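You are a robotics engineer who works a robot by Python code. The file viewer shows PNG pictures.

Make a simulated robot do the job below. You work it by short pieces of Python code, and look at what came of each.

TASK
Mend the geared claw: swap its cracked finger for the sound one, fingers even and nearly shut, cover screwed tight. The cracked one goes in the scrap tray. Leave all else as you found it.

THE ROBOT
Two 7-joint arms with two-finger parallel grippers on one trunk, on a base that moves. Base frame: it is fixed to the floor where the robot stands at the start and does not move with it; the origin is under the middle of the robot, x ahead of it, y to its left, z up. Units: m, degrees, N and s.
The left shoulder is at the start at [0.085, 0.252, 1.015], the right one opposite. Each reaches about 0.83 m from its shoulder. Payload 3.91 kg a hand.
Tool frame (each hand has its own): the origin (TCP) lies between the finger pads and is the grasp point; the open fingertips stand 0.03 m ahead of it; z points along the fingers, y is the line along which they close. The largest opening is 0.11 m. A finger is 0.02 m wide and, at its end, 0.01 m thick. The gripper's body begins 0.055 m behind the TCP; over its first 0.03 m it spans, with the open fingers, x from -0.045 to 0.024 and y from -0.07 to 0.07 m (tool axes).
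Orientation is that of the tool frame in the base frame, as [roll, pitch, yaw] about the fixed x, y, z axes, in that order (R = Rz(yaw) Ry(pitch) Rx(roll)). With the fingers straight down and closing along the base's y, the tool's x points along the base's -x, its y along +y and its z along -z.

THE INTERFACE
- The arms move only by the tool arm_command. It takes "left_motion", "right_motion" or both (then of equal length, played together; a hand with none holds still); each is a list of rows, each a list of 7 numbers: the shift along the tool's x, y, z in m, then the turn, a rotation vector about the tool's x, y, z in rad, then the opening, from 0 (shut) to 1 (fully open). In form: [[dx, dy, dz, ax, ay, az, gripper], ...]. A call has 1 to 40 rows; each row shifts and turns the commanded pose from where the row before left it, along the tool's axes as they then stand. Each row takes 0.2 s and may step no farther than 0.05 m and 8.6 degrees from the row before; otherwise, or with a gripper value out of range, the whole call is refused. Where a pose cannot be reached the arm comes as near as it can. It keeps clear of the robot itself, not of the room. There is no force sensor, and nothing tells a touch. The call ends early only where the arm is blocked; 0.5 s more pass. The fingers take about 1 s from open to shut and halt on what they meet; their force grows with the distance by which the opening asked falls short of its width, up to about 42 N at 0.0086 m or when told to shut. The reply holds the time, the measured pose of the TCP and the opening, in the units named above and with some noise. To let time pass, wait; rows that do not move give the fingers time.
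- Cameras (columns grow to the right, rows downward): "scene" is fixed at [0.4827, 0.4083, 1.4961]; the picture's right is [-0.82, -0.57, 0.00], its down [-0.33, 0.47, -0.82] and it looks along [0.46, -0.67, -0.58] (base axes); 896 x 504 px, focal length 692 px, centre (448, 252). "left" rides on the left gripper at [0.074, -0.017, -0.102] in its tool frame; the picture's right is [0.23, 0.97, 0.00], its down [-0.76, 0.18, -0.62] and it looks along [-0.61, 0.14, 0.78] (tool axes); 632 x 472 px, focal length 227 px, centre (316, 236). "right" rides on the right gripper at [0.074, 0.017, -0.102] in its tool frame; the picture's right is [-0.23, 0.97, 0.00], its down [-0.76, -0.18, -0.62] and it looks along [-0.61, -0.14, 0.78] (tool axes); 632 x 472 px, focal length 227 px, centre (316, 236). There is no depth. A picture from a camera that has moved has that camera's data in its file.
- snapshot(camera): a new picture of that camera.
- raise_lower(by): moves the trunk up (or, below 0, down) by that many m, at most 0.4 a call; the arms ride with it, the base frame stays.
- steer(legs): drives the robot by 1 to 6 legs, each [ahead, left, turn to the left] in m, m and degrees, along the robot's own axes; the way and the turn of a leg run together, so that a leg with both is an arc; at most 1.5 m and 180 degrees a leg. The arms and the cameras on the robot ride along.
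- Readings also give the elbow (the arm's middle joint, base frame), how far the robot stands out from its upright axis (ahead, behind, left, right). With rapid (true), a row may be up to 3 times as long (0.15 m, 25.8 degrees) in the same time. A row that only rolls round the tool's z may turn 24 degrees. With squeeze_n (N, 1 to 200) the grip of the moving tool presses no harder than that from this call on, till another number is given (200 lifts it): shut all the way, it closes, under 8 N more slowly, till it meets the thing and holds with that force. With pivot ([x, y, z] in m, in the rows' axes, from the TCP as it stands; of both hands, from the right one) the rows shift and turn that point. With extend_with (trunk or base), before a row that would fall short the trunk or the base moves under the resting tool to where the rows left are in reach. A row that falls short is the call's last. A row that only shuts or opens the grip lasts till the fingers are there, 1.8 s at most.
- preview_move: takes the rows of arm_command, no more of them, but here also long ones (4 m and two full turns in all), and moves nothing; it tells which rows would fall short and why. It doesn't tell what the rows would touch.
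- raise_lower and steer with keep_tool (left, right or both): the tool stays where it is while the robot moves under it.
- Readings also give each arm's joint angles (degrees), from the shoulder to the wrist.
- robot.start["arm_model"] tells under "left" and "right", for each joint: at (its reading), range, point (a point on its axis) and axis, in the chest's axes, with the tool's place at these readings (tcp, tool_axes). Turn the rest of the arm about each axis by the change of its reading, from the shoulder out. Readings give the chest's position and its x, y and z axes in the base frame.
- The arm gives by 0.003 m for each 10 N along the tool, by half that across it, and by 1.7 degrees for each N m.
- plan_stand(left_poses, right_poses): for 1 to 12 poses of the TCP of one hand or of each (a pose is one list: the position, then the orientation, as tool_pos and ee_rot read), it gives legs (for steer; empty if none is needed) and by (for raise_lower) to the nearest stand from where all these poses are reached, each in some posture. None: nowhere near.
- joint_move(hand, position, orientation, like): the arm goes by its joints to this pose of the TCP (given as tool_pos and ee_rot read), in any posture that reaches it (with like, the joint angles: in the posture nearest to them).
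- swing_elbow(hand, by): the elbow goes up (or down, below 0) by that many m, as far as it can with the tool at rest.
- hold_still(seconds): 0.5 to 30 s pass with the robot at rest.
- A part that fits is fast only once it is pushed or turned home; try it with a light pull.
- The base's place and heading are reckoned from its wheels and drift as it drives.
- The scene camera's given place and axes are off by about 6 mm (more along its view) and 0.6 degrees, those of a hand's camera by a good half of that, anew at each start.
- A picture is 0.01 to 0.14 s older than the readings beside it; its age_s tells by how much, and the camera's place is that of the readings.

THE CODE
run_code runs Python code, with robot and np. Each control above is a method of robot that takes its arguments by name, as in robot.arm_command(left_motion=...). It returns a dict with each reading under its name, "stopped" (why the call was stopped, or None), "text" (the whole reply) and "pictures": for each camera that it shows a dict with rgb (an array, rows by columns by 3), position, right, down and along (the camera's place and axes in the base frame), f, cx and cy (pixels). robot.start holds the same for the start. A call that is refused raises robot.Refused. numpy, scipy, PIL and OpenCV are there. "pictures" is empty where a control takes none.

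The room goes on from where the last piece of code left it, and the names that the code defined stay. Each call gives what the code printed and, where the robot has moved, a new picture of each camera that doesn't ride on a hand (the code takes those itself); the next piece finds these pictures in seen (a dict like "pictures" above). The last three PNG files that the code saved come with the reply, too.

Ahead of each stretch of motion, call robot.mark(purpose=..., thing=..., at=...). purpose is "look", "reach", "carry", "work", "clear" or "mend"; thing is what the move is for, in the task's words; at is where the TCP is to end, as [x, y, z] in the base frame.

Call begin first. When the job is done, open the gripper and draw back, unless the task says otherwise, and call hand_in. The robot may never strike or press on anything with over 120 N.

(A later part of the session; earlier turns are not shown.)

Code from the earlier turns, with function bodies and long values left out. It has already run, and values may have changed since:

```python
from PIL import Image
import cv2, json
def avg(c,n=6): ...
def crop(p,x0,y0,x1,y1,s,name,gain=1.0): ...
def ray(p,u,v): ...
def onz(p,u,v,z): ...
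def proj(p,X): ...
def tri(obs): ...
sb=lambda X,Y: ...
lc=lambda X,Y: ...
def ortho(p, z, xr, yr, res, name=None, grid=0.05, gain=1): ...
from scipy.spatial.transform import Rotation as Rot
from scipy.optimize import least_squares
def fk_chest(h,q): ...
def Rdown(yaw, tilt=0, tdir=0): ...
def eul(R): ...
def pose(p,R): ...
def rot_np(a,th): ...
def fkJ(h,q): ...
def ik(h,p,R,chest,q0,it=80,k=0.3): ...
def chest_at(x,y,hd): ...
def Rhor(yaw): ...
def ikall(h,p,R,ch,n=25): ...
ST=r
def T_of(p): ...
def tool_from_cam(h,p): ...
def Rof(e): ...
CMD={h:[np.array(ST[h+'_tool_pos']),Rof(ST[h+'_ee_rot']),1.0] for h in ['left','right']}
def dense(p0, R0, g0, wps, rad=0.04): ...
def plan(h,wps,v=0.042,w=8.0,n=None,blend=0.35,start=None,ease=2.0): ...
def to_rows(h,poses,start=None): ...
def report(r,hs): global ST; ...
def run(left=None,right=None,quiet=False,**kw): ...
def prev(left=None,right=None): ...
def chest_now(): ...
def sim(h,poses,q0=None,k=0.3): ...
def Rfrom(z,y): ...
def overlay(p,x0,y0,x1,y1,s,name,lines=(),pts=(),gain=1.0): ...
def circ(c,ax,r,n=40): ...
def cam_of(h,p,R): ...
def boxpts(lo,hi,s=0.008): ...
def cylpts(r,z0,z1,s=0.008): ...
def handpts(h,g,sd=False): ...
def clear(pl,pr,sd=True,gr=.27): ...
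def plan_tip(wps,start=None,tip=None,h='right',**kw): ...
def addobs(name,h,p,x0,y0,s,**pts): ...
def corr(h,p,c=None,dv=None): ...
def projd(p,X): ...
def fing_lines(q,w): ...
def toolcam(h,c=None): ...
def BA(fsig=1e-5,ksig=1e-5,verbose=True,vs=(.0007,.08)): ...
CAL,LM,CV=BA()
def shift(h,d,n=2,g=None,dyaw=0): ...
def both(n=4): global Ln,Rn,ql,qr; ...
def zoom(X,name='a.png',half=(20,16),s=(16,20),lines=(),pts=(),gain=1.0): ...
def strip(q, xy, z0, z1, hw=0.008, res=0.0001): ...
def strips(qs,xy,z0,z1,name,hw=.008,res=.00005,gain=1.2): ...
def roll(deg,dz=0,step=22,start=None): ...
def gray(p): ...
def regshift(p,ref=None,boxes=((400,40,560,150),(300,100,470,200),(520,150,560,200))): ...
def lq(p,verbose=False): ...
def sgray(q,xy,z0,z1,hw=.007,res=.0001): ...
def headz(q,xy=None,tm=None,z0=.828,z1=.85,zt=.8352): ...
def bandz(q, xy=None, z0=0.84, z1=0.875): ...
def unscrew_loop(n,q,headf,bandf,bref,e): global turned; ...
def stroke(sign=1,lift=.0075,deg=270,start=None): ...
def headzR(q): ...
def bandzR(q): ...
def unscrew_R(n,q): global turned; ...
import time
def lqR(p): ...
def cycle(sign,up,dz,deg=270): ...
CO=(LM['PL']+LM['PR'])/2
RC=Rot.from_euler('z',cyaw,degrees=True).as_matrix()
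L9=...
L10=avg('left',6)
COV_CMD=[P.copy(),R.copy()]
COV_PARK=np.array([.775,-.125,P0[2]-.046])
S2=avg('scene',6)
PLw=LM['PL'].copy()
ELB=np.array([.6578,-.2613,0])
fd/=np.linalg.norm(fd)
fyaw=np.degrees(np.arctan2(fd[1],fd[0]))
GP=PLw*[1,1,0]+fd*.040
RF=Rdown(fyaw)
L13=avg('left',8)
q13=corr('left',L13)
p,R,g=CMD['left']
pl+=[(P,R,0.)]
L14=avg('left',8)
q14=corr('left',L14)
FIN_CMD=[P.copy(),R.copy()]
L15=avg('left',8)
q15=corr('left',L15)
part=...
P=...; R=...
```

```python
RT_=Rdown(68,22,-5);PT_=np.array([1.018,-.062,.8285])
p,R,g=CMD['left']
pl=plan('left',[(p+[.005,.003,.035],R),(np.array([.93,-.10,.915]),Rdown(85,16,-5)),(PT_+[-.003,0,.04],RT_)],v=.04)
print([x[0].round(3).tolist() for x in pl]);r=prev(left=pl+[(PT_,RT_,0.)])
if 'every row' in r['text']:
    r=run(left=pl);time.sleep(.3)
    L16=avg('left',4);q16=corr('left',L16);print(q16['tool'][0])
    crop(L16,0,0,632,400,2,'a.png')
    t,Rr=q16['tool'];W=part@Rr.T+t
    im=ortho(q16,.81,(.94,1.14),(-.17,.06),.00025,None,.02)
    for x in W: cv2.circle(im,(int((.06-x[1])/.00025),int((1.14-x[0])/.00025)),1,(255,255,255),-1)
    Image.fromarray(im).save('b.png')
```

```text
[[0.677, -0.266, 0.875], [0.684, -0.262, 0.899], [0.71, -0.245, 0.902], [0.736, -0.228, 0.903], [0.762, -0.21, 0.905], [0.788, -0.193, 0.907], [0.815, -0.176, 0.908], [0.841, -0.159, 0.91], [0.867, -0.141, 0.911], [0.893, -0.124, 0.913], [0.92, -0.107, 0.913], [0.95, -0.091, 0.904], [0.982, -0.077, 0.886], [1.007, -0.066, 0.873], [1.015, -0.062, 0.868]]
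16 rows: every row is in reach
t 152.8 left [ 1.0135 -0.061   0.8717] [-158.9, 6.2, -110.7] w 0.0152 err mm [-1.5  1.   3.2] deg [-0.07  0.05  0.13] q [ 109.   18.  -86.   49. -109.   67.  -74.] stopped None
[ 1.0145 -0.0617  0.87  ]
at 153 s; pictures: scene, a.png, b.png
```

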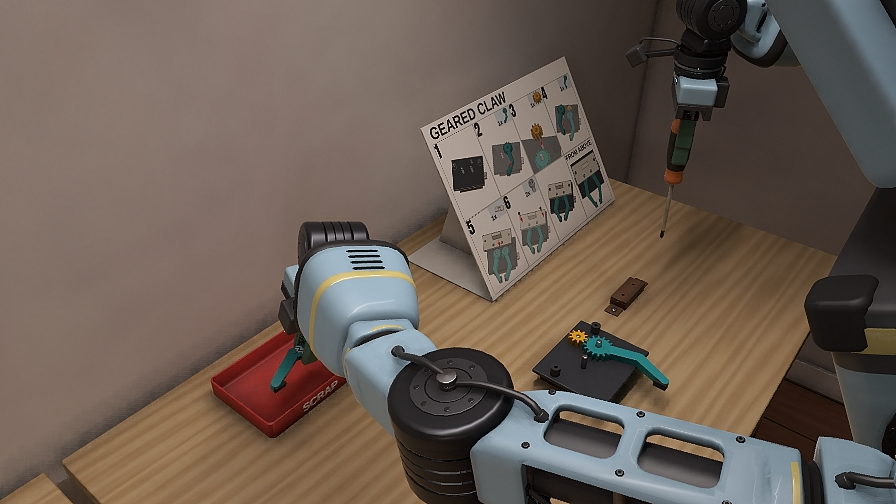

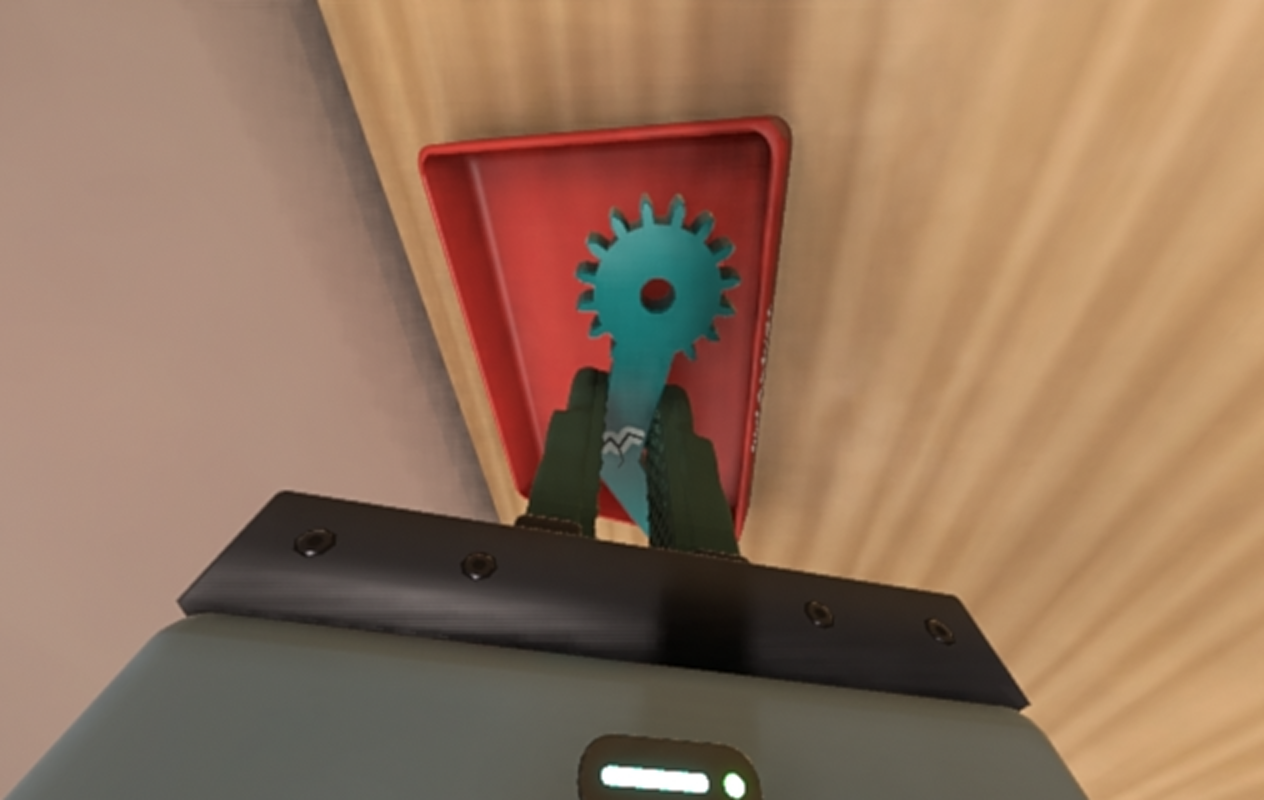

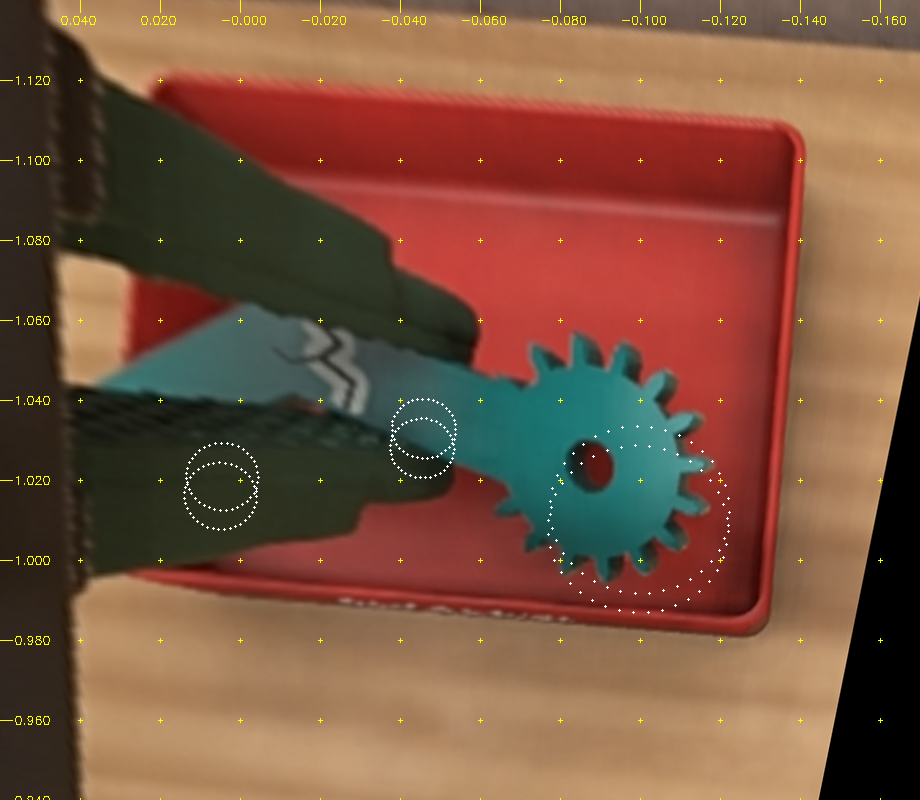

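```python
RT2=Rdown(68,28,-5);PT2=np.array([1.037,-.061,.827])
pl=plan('left',[(PT2+[-.002,0,.022],RT2),(PT2,RT2)],v=.015);pl+=[(PT2,RT2,.27)]
r=prev(left=pl)
if 'every row' in r['text']:
    r=run(left=pl);time.sleep(.3)
    L17=avg('left',3);crop(L17,0,0,632,400,2,'a.png')
    SPY=64.6;SPG=np.array([.618,-.0155,0])+.0395*np.array([np.cos(np.radians(SPY)),np.sin(np.radians(SPY)),0])
    pl=plan('left',[(PT2-.065*RT2[:,2],RT2,.3),(np.array([.70,.005,.90]),Rdown(SPY,3,-5),.38),(np.array([SPG[0]+.001,SPG[1]+.001,.849]),Rdown(SPY),.38)],v=.042)
    r=prev(left=pl)
    if 'every row' in r['text']:
        robot.mark(purpose='reach',thing='sound finger',at=[SPG[0],SPG[1],.812])
        r=run(left=pl);time.sleep(.3)
        L18=avg('left',8);q18=corr('left',L18);print(q18['tool'][0])
        crop(L18,230,30,490,290,4,'b.png')
        ortho(q18,.793,(.57,.69),(-.06,.12),.0002,'c.png',.02);
```

```text
7 rows: every row is in reach
t 154.4 left [ 1.0363 -0.0626  0.8303] [-153.1, 7.9, -109.9] w 0.03 err mm [-0.7 -1.6  3.3] deg [0.03 0.04 0.21] q [ 105.   14.  -86.   42. -113.   57.  -75.] stopped None
13 rows: every row is in reach
t 157.4 left [0.6348 0.0184 0.8507] [-179.8, 0.1, -115.3] w 0.0422 err mm [-1.1 -2.8  1.7] deg [ 0.   -0.22  0.1 ] q [ 106.   62.  -93.  136. -104.   84.  -37.] stopped None
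[0.6365 0.0186 0.8494]
at 157 s; pictures: scene, a.png, b.png, c.png
```

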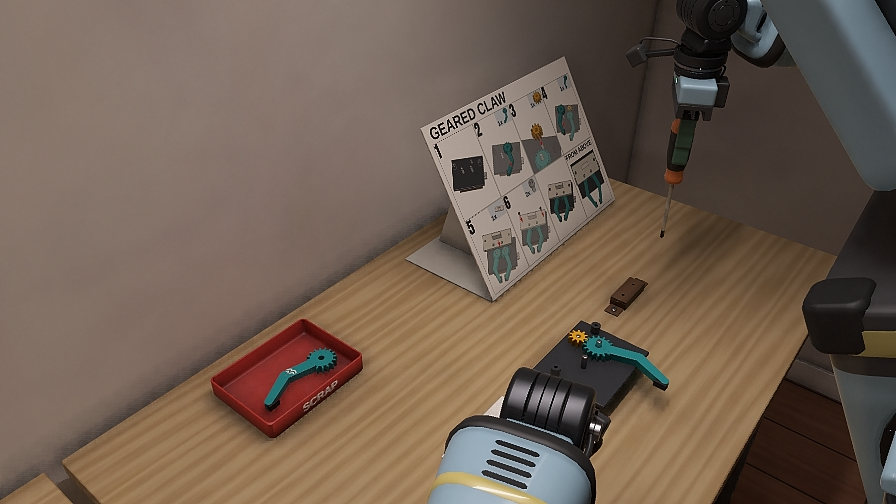

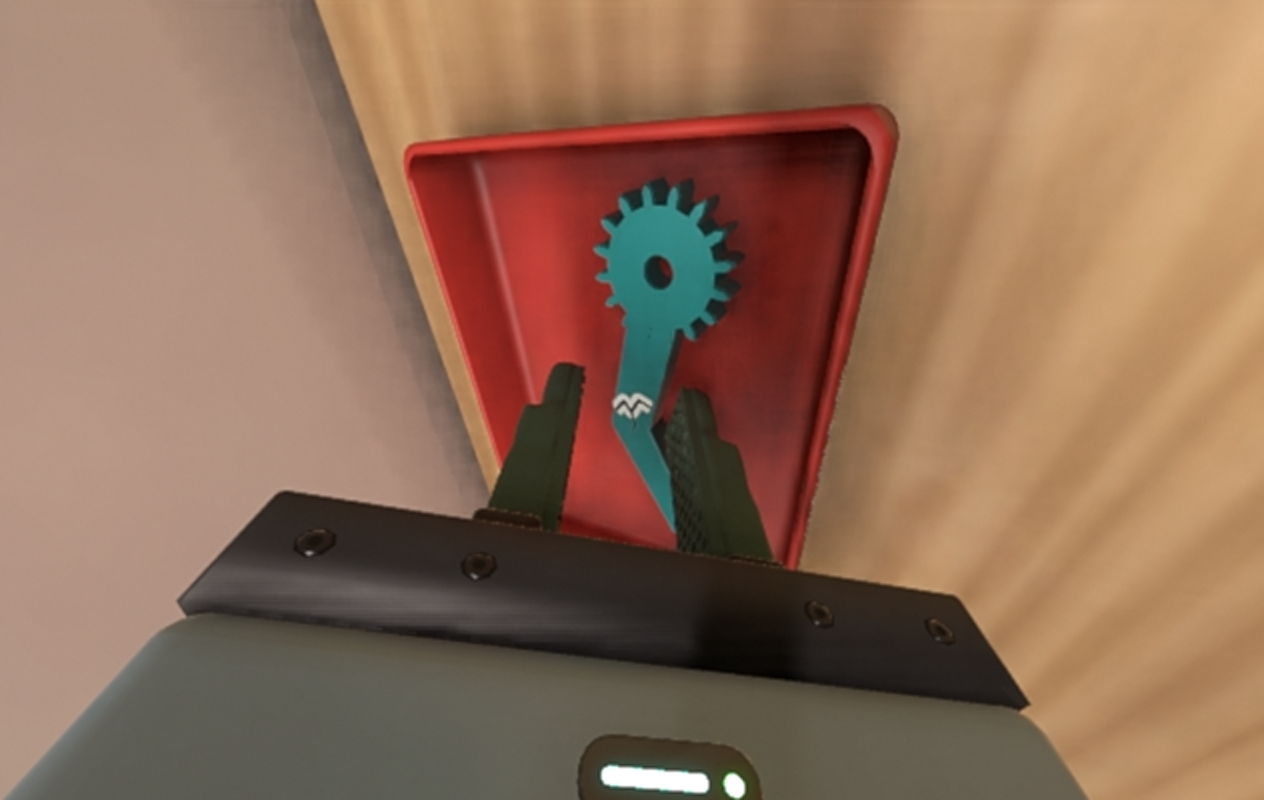

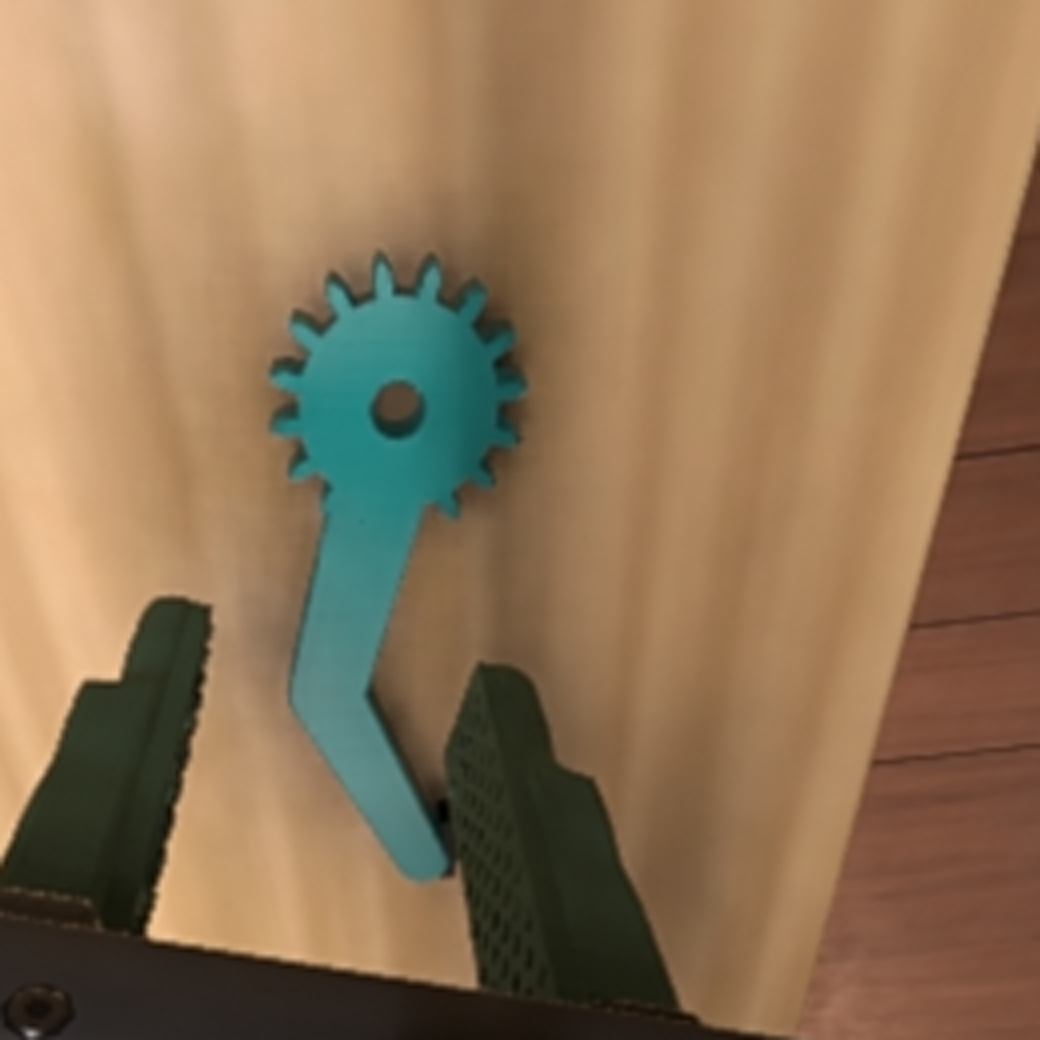

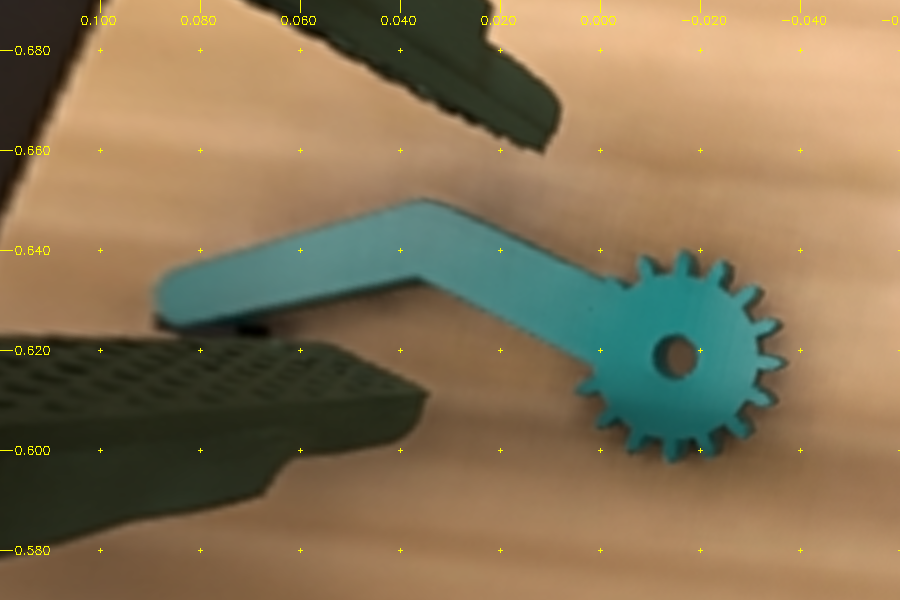

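```python
from scipy.optimize import minimize
from scipy import ndimage as ndi
def teal(p):
    f=p['rgb'].astype(np.float32)+6;return np.clip((f[...,1]+f[...,2])/2/f[...,0]-1.0,0,.3)/.3
tc=toolcam('left')
# old finger's top face points as pixel lists: gear centre and tooth tips from L15 (in hand)
def toolplane(u,v,z):
    o,d=ray(tc,u,v);return o+d*(z-o[2])/d[2]
old={'hole':(396,472),'t1':(372,281),'t2':(440,285),'t3':(503,322),'t4':(549,382),'t5':(561,448),'t6':(550,512),'t7':(518,565),'t8':(468,603),'t-1':(307,312),'t-2':(256,365),'t-3':(232,436),'t-4':(234,502),'t-5':(260,556)}
new={'hole':(398,409),'t1':(380,257),'t2':(434,258),'t3':(483,287),'t4':(517,335),'t5':(528,386),'t6':(520,441),'t7':(494,486),'t8':(456,518),'t-1':(329,280),'t-2':(291,322),'t-3':(270,379),'t-4':(270,430),'t-5':(290,477)}
O=np.array([toolplane(230+x/4,30+y/4,.0185) for x,y in old.values()]);print(O[0],np.linalg.norm(O[1:]-O[0],axis=1).round(4))
N=np.array([[230+x/4,30+y/4] for x,y in new.values()])
def f(x):
    Rz=Rot.from_euler('z',x[3]).as_matrix();return (proj(tc,(O-O[0])@Rz.T+O[0]+x[:3])-N).ravel()
s=least_squares(f,[0,0,.038,0]);print(s.x[:3]*1000,np.degrees(s.x[3]),np.abs(s.fun).max())
def toolortho(p,z,name=None,xr=(-.08,.07),yr=(-.04,.05),res=.0002):
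    xs=np.arange(xr[1],xr[0],-res)-res/2;ys=np.arange(yr[0],yr[1],res)+res/2
    X,Y=np.meshgrid(xs,ys,indexing='ij');uv=proj(tc,np.stack([X,Y,np.full_like(X,z)],-1))-.5
    return cv2.remap(p['rgb'],uv[...,0].astype(np.float32),uv[...,1].astype(np.float32),cv2.INTER_CUBIC)
a=toolortho(L13,.0185+.0396);b=toolortho(L18,.0185+s.x[2]);c_=toolortho(L15,.0185)
Image.fromarray(np.hstack([a,b,((a.astype(int)+b)//2).astype(np.uint8)])).save('a.png')
```

```text
[ 0.0394 -0.0006  0.0185] [0.022  0.0217 0.0213 0.0215 0.0214 0.0216 0.0217 0.0214 0.0216 0.0218
 0.0216 0.0219 0.0217]
[-1.2598  2.741  39.8124] 0.08926550438205647 0.6145078260576042
at 157 s; pictures: a.png
```

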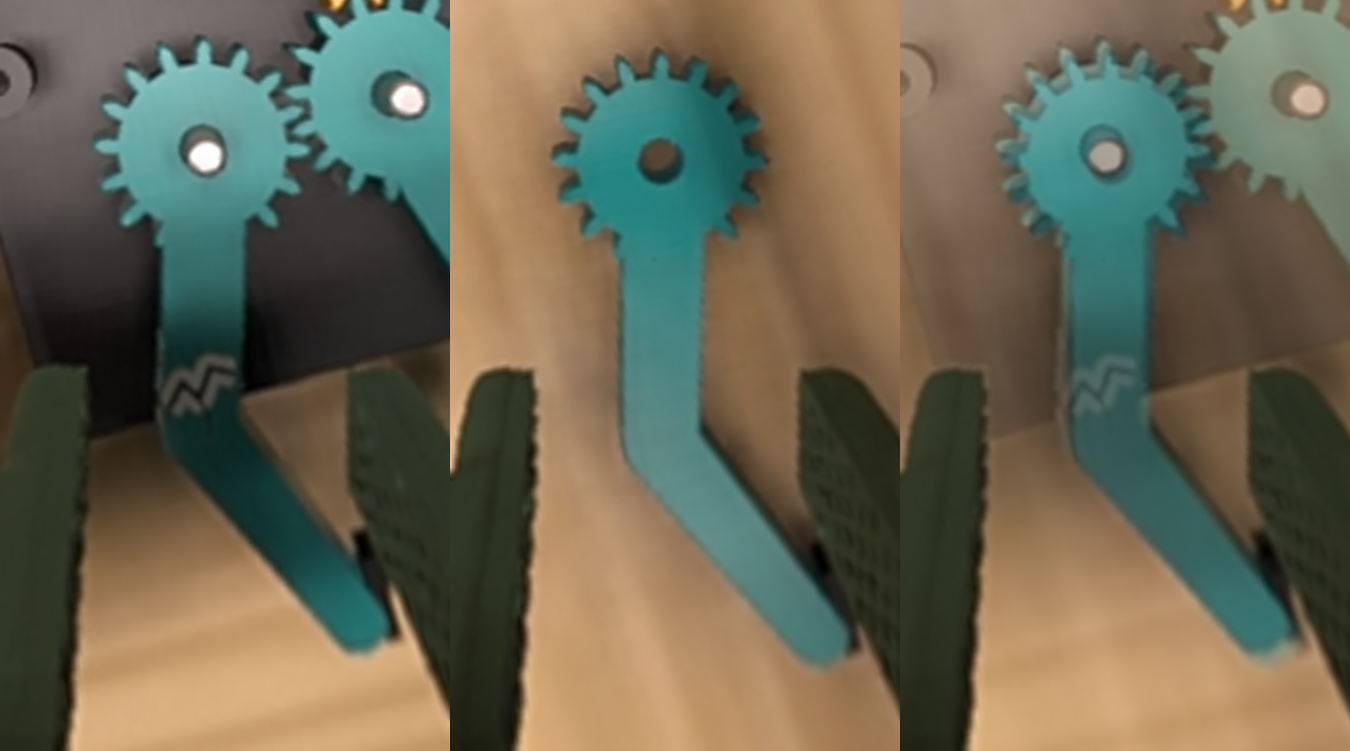

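```python
p,R,g=CMD['left'];P=p+R@np.array([-.0013,.0027,.039])
pl=plan('left',[(P+[0,0,.015],R,.3),(P,R,.27)],v=.02);pl+=[(P,R,0.)]
r=run(left=pl);time.sleep(.2)
L19=avg('left',6)
a=toolortho(L15,.0185);b=toolortho(L19,.0185)
Image.fromarray(np.hstack([a,b,((a.astype(int)+b)//2).astype(np.uint8)])).save('a.png')
if .012<r['left_gripper_width']<.018:
    Pf,Rf=FIN_CMD
    pl=plan('left',[(P+[0,-.003,.045],R),(np.array([.665,-.2,.895]),Rdown(140)),(Pf+[0,.004,.05],Rf),(Pf+[0,0,.028],Rf)],v=.036)
    print([x[0].round(3).tolist() for x in pl]);r=prev(left=pl)
    if 'every row' in r['text']:
        robot.mark(purpose='carry',thing='sound finger',at=Pf.tolist())
        r=run(left=pl);time.sleep(.4)
        L20=avg('left',8);q20=corr('left',L20);print(q20['tool'][0])
        crop(L20,230,30,490,290,4,'b.png')
```

```text
t 159.0 left [0.6348 0.0224 0.8116] [-179.9, 0.0, -115.3] w 0.0152 err mm [ 0.7 -1.1  1.6] deg [-0.04 -0.09  0.1 ] q [ 101.   62.  -96.  134. -110.   81.  -38.] stopped None
[[0.634, 0.023, 0.819], [0.634, 0.021, 0.845], [0.636, 0.004, 0.858], [0.64, -0.019, 0.862], [0.643, -0.042, 0.866], [0.646, -0.065, 0.87], [0.649, -0.088, 0.875], [0.652, -0.111, 0.879], [0.656, -0.134, 0.883], [0.659, -0.157, 0.887], [0.662, -0.18, 0.891], [0.666, -0.203, 0.894], [0.67, -0.228, 0.892], [0.674, -0.254, 0.89], [0.676, -0.265, 0.876], [0.676, -0.267, 0.867]]
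16 rows: every row is in reach
t 162.7 left [ 0.6759 -0.2693  0.8698] [179.8, -0.4, -20.6] w 0.0151 err mm [ 0.3 -2.3  2.6] deg [-0.33 -0.3   0.01] q [ 105.    8.  -86.  101. -103.   94.   75.] stopped None
[ 0.6756 -0.2683  0.8684]
at 163 s; pictures: scene, a.png, b.png
```

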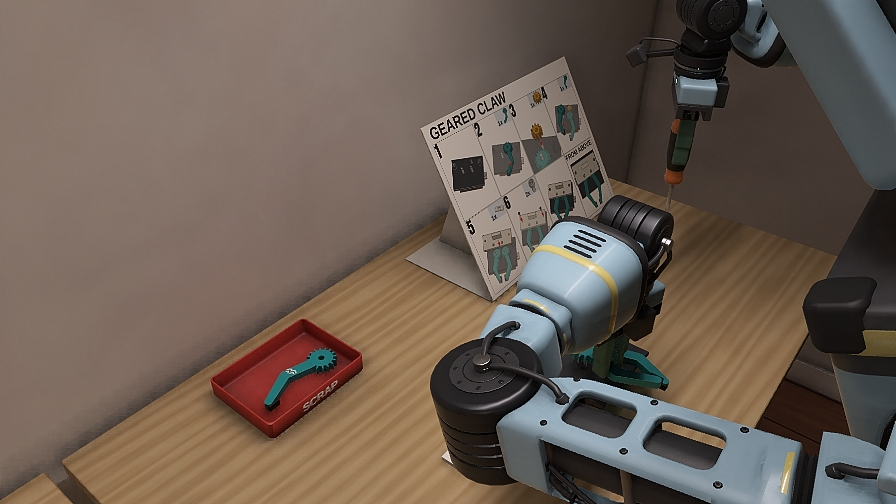

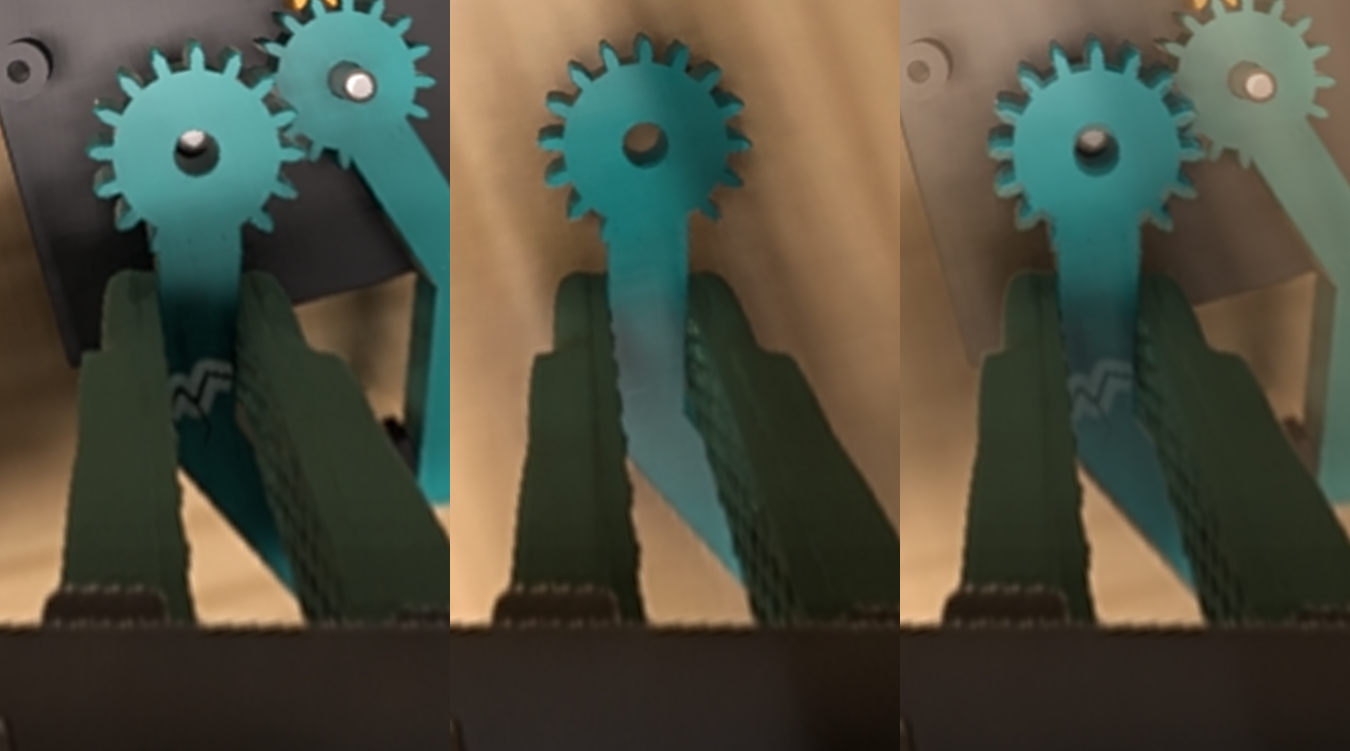

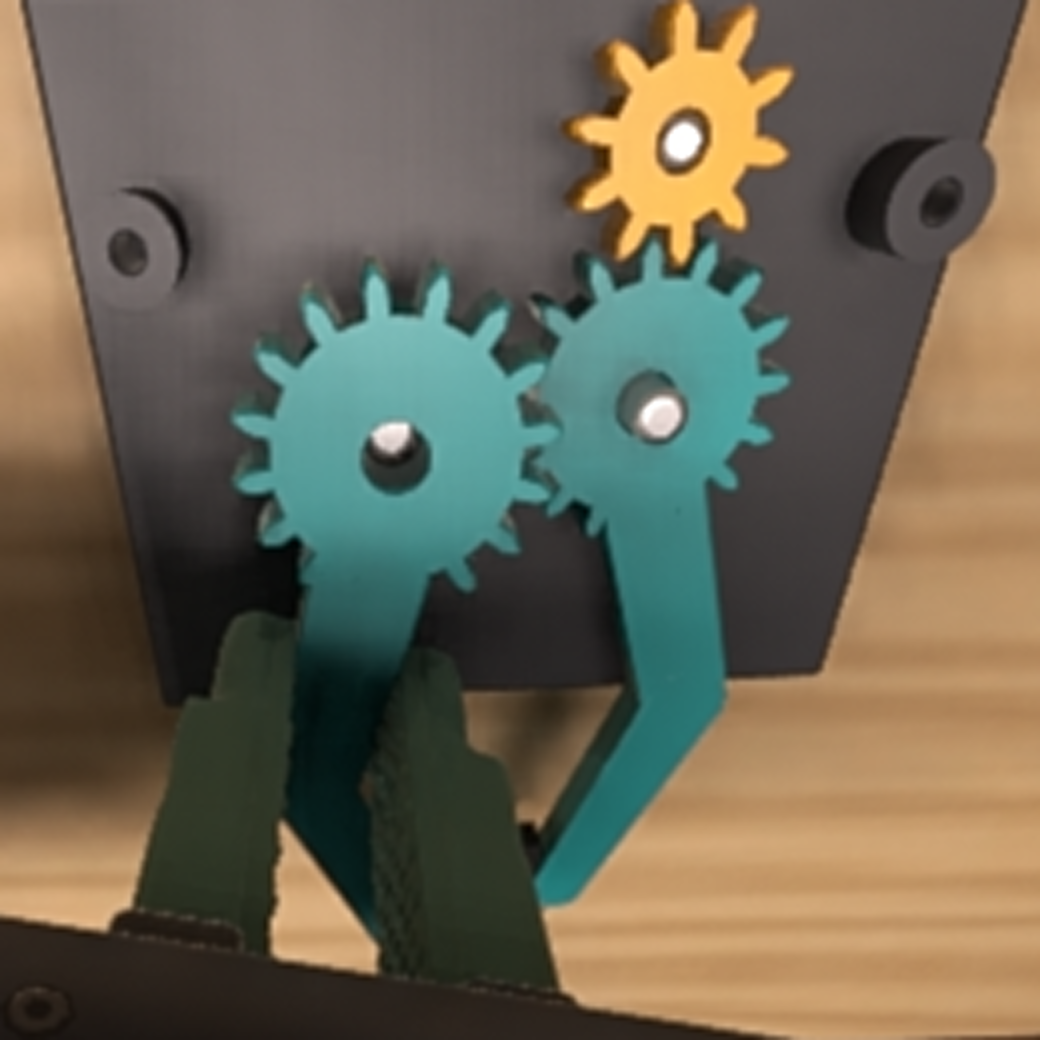

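```python
px=lambda x,y:(230+x/4,30+y/4)
# scene points in L14 (seated), L15 (+26), L20 (now); heights in world
pts={'pinR':(.831,(724,474),(670,424),(659,413)),'pinion':(.8225,(761,148),(694,148),(683,142)),'postL':(.8255,(84,281),(132,259),(126,252)),'postR':(.8255,None,(956,205),(940,200)),'pinL':(.831,(400,494),None,None)}
W15={k:toolplane(*px(*v[2]),.8671-v[0]) for k,v in pts.items() if v[2]}
W14={k:toolplane(*px(*v[1]),.8411-v[0]) for k,v in pts.items() if v[1]}
print({k:(W15[k]-W14[k])*1000 for k in W15 if k in W14},W14['pinL'])
def fit(Wd,obs):
    ks=[k for k in Wd if k in obs];X=np.array([Wd[k] for k in ks]);U=np.array([obs[k] for k in ks])
    f=lambda x:(proj(tc,X@Rot.from_euler('z',x[3]).as_matrix().T+x[:3])-U).ravel()
    s=least_squares(f,np.zeros(4));return s.x,np.abs(s.fun).max()
x,e=fit(W14,{k:px(*v[3]) for k,v in pts.items() if v[3]});print(x[:3]*1000,np.degrees(x[3]),e)
pin_now=Rot.from_euler('z',x[3]).as_matrix()@W14['pinL']+x[:3];print('pin now',pin_now,proj(tc,pin_now)*4-[920,120])
new2={'hole':(396,458),'t1':(373,268),'t2':(441,271),'t3':(505,305),'t4':(550,365),'t5':(563,431),'t6':(553,496),'t7':(521,550),'t8':(472,590),'t-1':(308,300),'t-2':(257,353),'t-3':(232,424),'t-4':(235,490),'t-5':(262,545)}
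xh,e=fit(dict(zip(old,O)),{k:px(*v) for k,v in new2.items()});hole_now=Rot.from_euler('z',xh[3]).as_matrix()@O[0]+xh[:3]
print('hole now',hole_now,np.degrees(xh[3]),e,'old hole',O[0]);print('pin-hole',(pin_now-hole_now)*1000, 'old pin-hole',(W14['pinL']-O[0])*1000)
```

```text
{'pinR': array([-0.716 ,  1.2061, 26.    ]), 'pinion': array([-0.5386,  1.0395, 26.    ]), 'postL': array([-0.6385,  0.8162, 26.    ])} [ 0.0394 -0.0005  0.0101]
[-0.1668 -0.2045 27.6811] -0.062047432388678485 0.3320197894202579
pin now [ 0.0392 -0.0008  0.0378] [388.4205 432.0049]
hole now [ 0.0408 -0.0007  0.0196] -0.7025749454205701 0.4786388518310787 old hole [ 0.0394 -0.0006  0.0185]
pin-hole [-1.6112 -0.0833 18.1442] old pin-hole [-0.0461  0.1062 -8.4   ]
at 163 s; pictures: none, as the robot has not moved
```

```python
p,R,g=CMD['left'];P1=p+R@np.array([-.0016,-.0001,0])
r=run(left=[(P1+[0,0,-z],R,0.) for z in (.001,.003,.006,.009,.012)]);time.sleep(.3)
L21=avg('left',6);crop(L21,230,30,490,290,4,'a.png')
```

```text
t 163.9 left [ 0.6739 -0.2684  0.857 ] [-179.9, -0.2, -20.7] w 0.0151 err mm [-0.3 -2.   1.8] deg [ 0.02 -0.22 -0.09] q [ 104.    8.  -87.  101. -104.   93.   75.] stopped None
at 164 s; pictures: scene, a.png
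```

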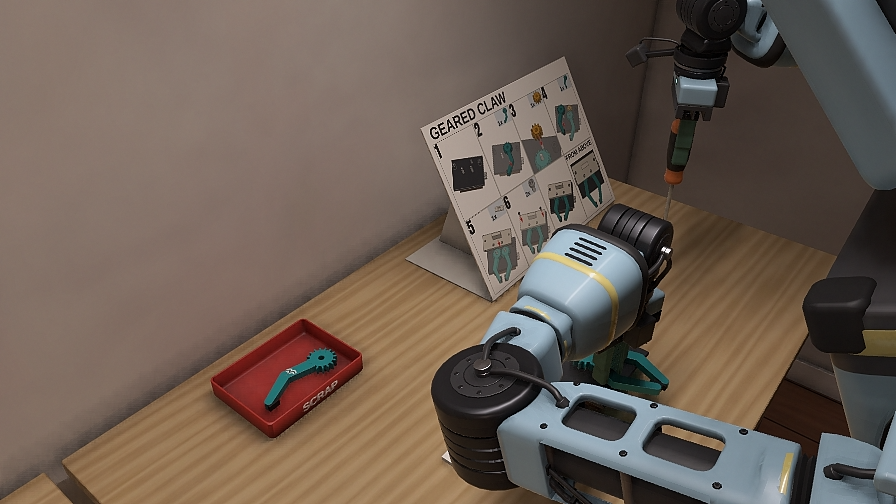

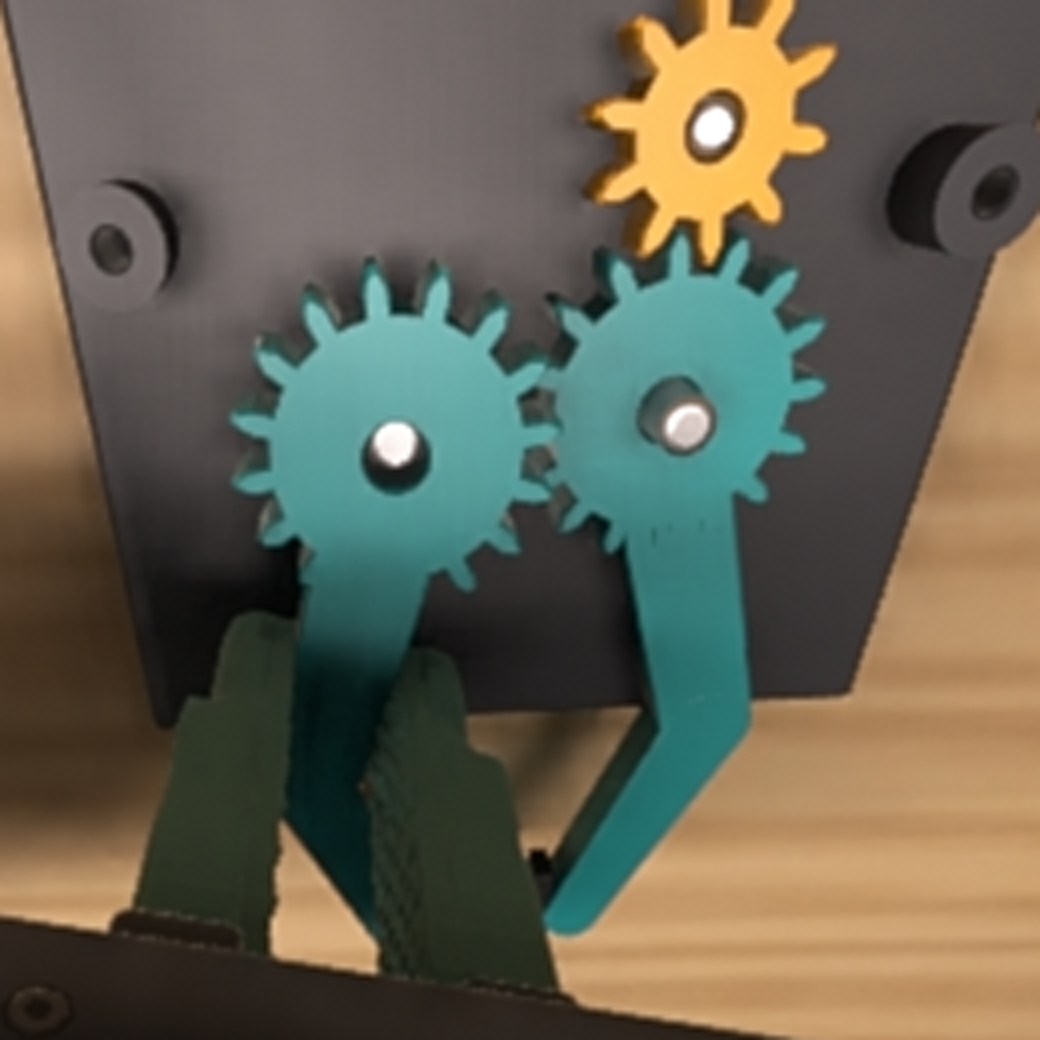

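```python
p,R,g=CMD['left']
r=run(left=[(p+[0,0,-z],R,0.) for z in (.002,.005,.009,.0125,.015)]);time.sleep(.3)
L22=avg('left',6);crop(L22,230,30,490,290,4,'a.png')
a=toolortho(L14,.0185,yr=(-.04,.08));b=toolortho(L22,.0196,xr=(-.0786,.0714),yr=(-.04,.08))
n=min(a.shape[0],b.shape[0]);Image.fromarray(np.hstack([a[:n],b[:n]])).save('b.png')
```

```text
t 165.2 left [ 0.6731 -0.2684  0.8445] [-179.9, -0.1, -20.6] w 0.0151 err mm [-1.1 -2.   4.3] deg [ 0.06 -0.13  0.01] q [ 103.    8.  -89.  100. -105.   92.   74.] stopped None
at 165 s; pictures: scene, a.png, b.png
```

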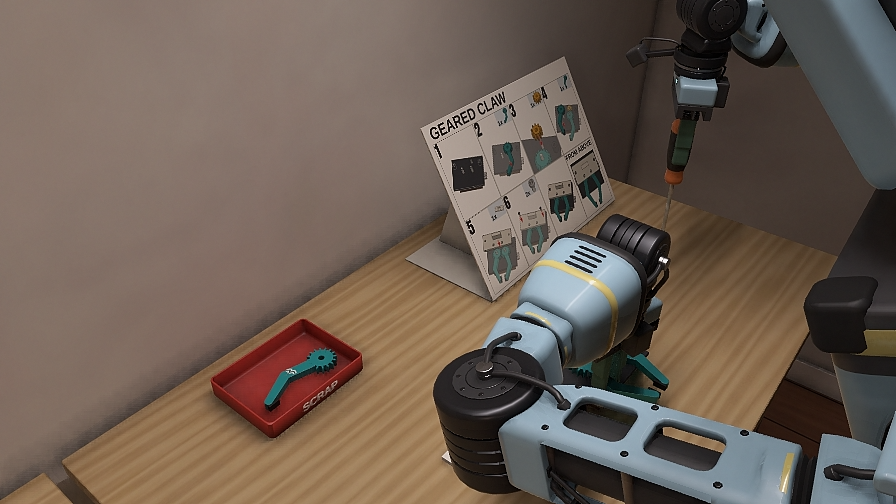

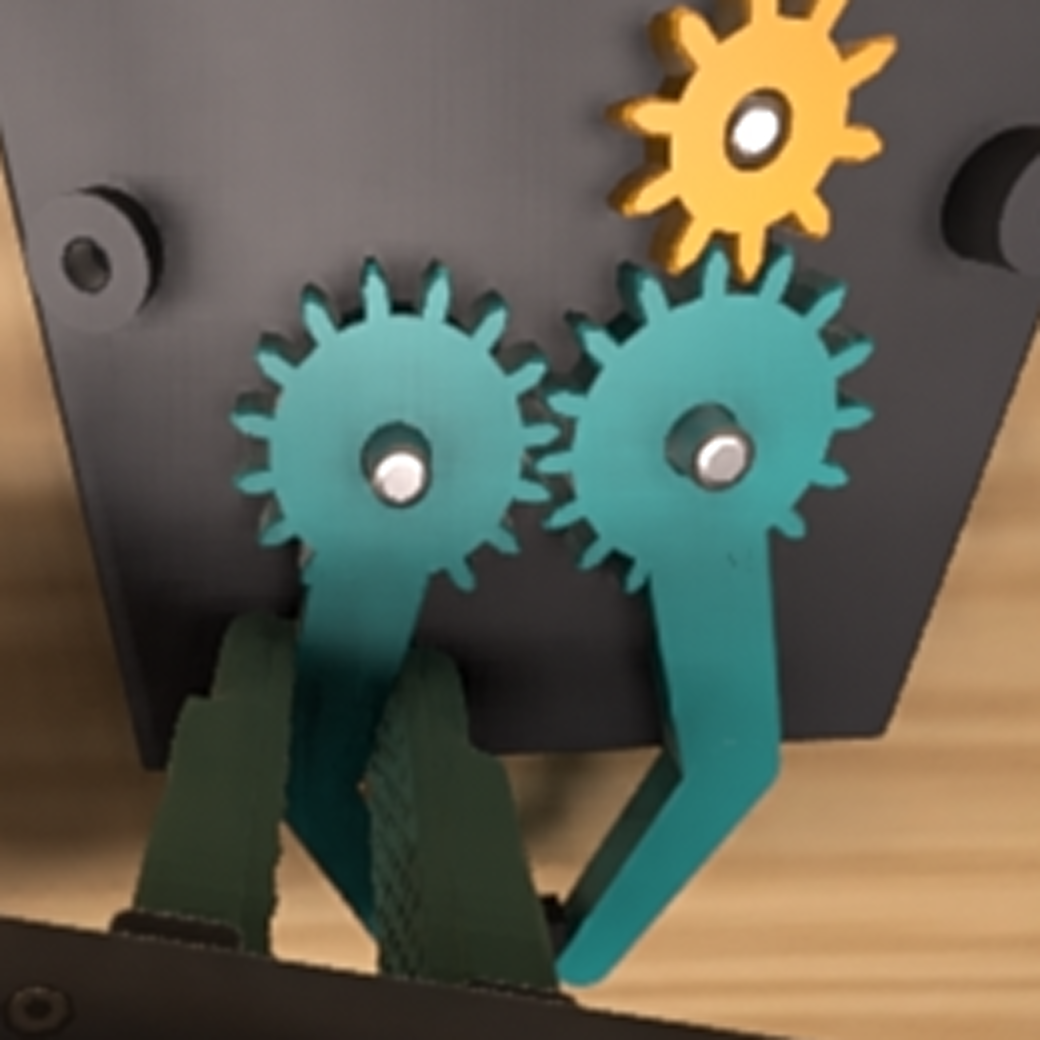

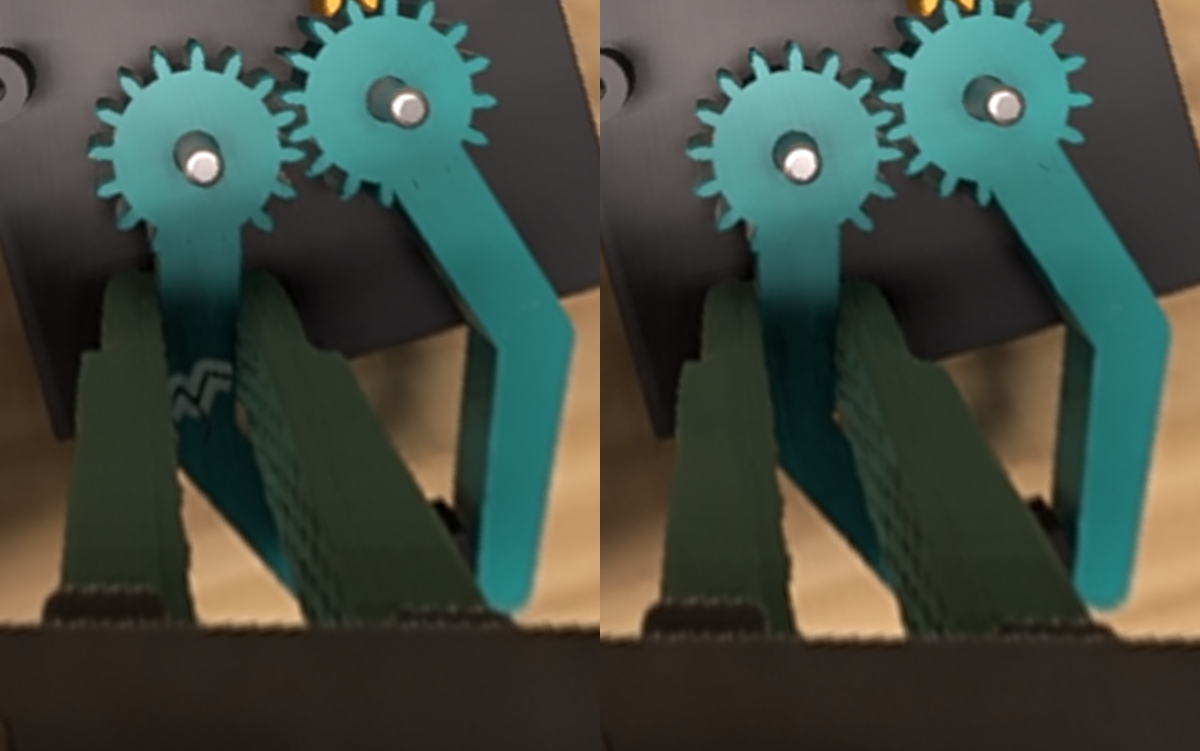

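```python
p,R,g=CMD['left']
robot.mark(purpose='clear',thing='sound finger',at=(p+[0,0,.04]).tolist())
pl=[(p+[0,0,.001],R,.2),(p+[0,0,.001],R,.27),(p+[0,0,.001],R,.28)]+plan('left',[(p+[0,0,.042],R,.35)],start=[p+[0,0,.001],R,.28],v=.02)
r=run(left=pl);time.sleep(.3)
L23=avg('left',8);q23=corr('left',L23)
def clawortho(q,z,name=None,xr=(-.115,.06),yr=(-.075,.075),res=.0002,off=(0,0,0)):
    xs=np.arange(xr[1],xr[0],-res)-res/2;ys=np.arange(yr[1],yr[0],-res)-res/2
    X,Y=np.meshgrid(xs,ys,indexing='ij');Wd=np.stack([X,Y,0*X],-1)@RC.T+[CO[0],CO[1],z]+np.array(off)
    uv=proj(q,Wd)-.5
    im=cv2.remap(q['rgb'],uv[...,0].astype(np.float32),uv[...,1].astype(np.float32),cv2.INTER_CUBIC)
    for y in np.arange(-.06,.061,.02):
        c_=int(round((yr[1]-y)/res));im[::6,c_]=(255,255,0)
    return im
Image.fromarray(np.hstack([clawortho(q13,.8225),clawortho(q23,.8225)])).save('a.png')
```

```text
t 167.9 left [ 0.6747 -0.2687  0.8847] [-179.9, -0.1, -20.6] w 0.0411 err mm [ 0.5 -2.3  2.5] deg [ 0.06 -0.13  0.01] q [ 106.    8.  -86.  101. -101.   95.   75.] stopped None
at 168 s; pictures: scene, a.png
```

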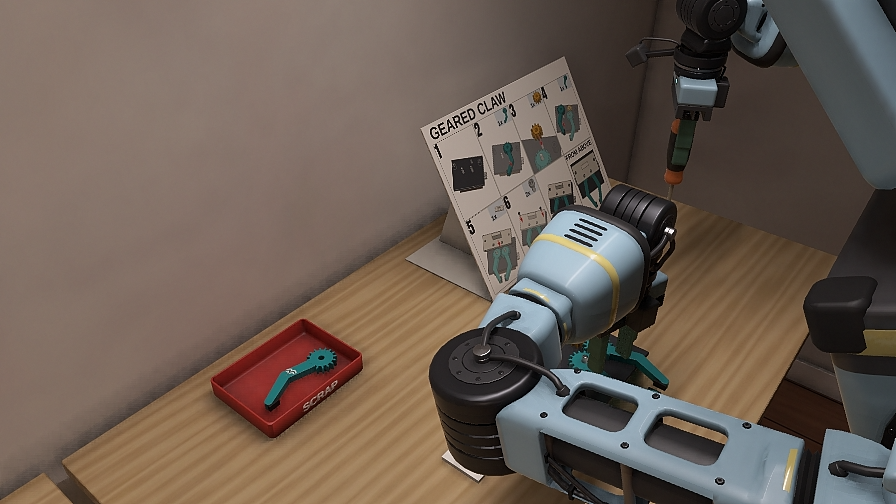

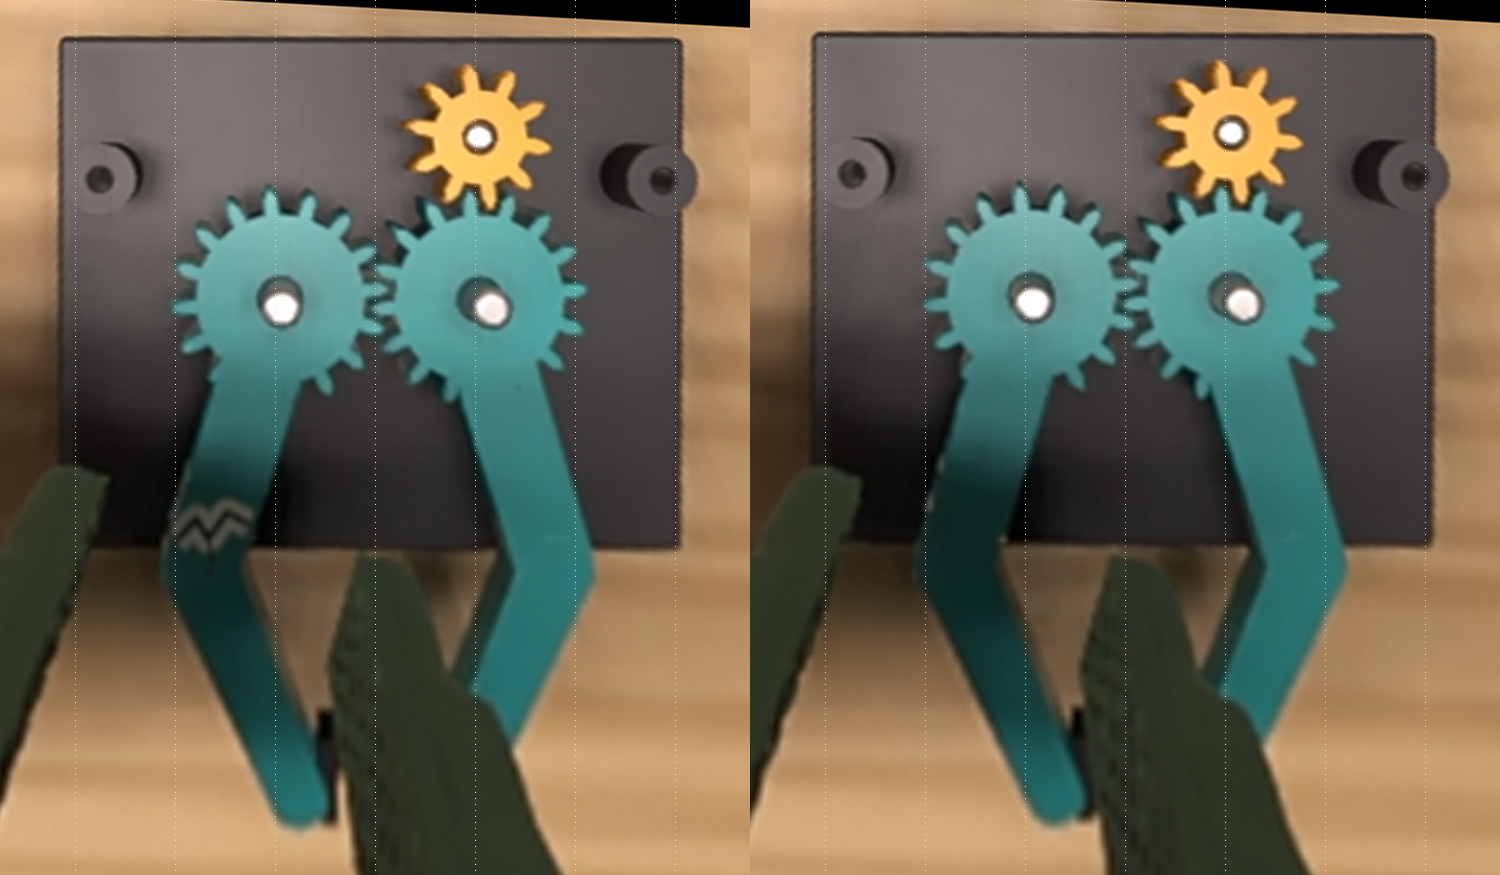

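```python
Rc_=COV_CMD[1];p,R,g=CMD['left']
pl=plan('left',[(np.array([.755,-.15,.89]),Rdown(98),.35),(COV_PARK+[0,0,.0412],Rc_,.35)],v=.035)
robot.mark(purpose='reach',thing='cover',at=COV_PARK.tolist())
r=run(left=pl);time.sleep(.3)
L24=avg('left',6);S3=avg('scene',5)
a=toolortho(L9,.9046-.831,xr=(-.08,.08),yr=(-.04,.05));b=toolortho(L24,.9046-.831,xr=(-.08,.08),yr=(-.04,.05));c_=toolortho(L10,.8647-.831,xr=(-.08,.08),yr=(-.04,.05))
Image.fromarray(np.hstack([a,b,c_])).save('a.png');crop(S3,530,310,680,415,8,'b.png',1.4)
```

```text
t 170.8 left [ 0.7754 -0.1267  0.8585] [-179.8, 0.0, -94.3] w 0.0384 err mm [ 0.4 -1.7  1.5] deg [-0.02 -0.2   0.2 ] q [ 108.   29.  -88.   98. -100.   88.  -21.] stopped None
at 171 s; pictures: scene, a.png, b.png
```

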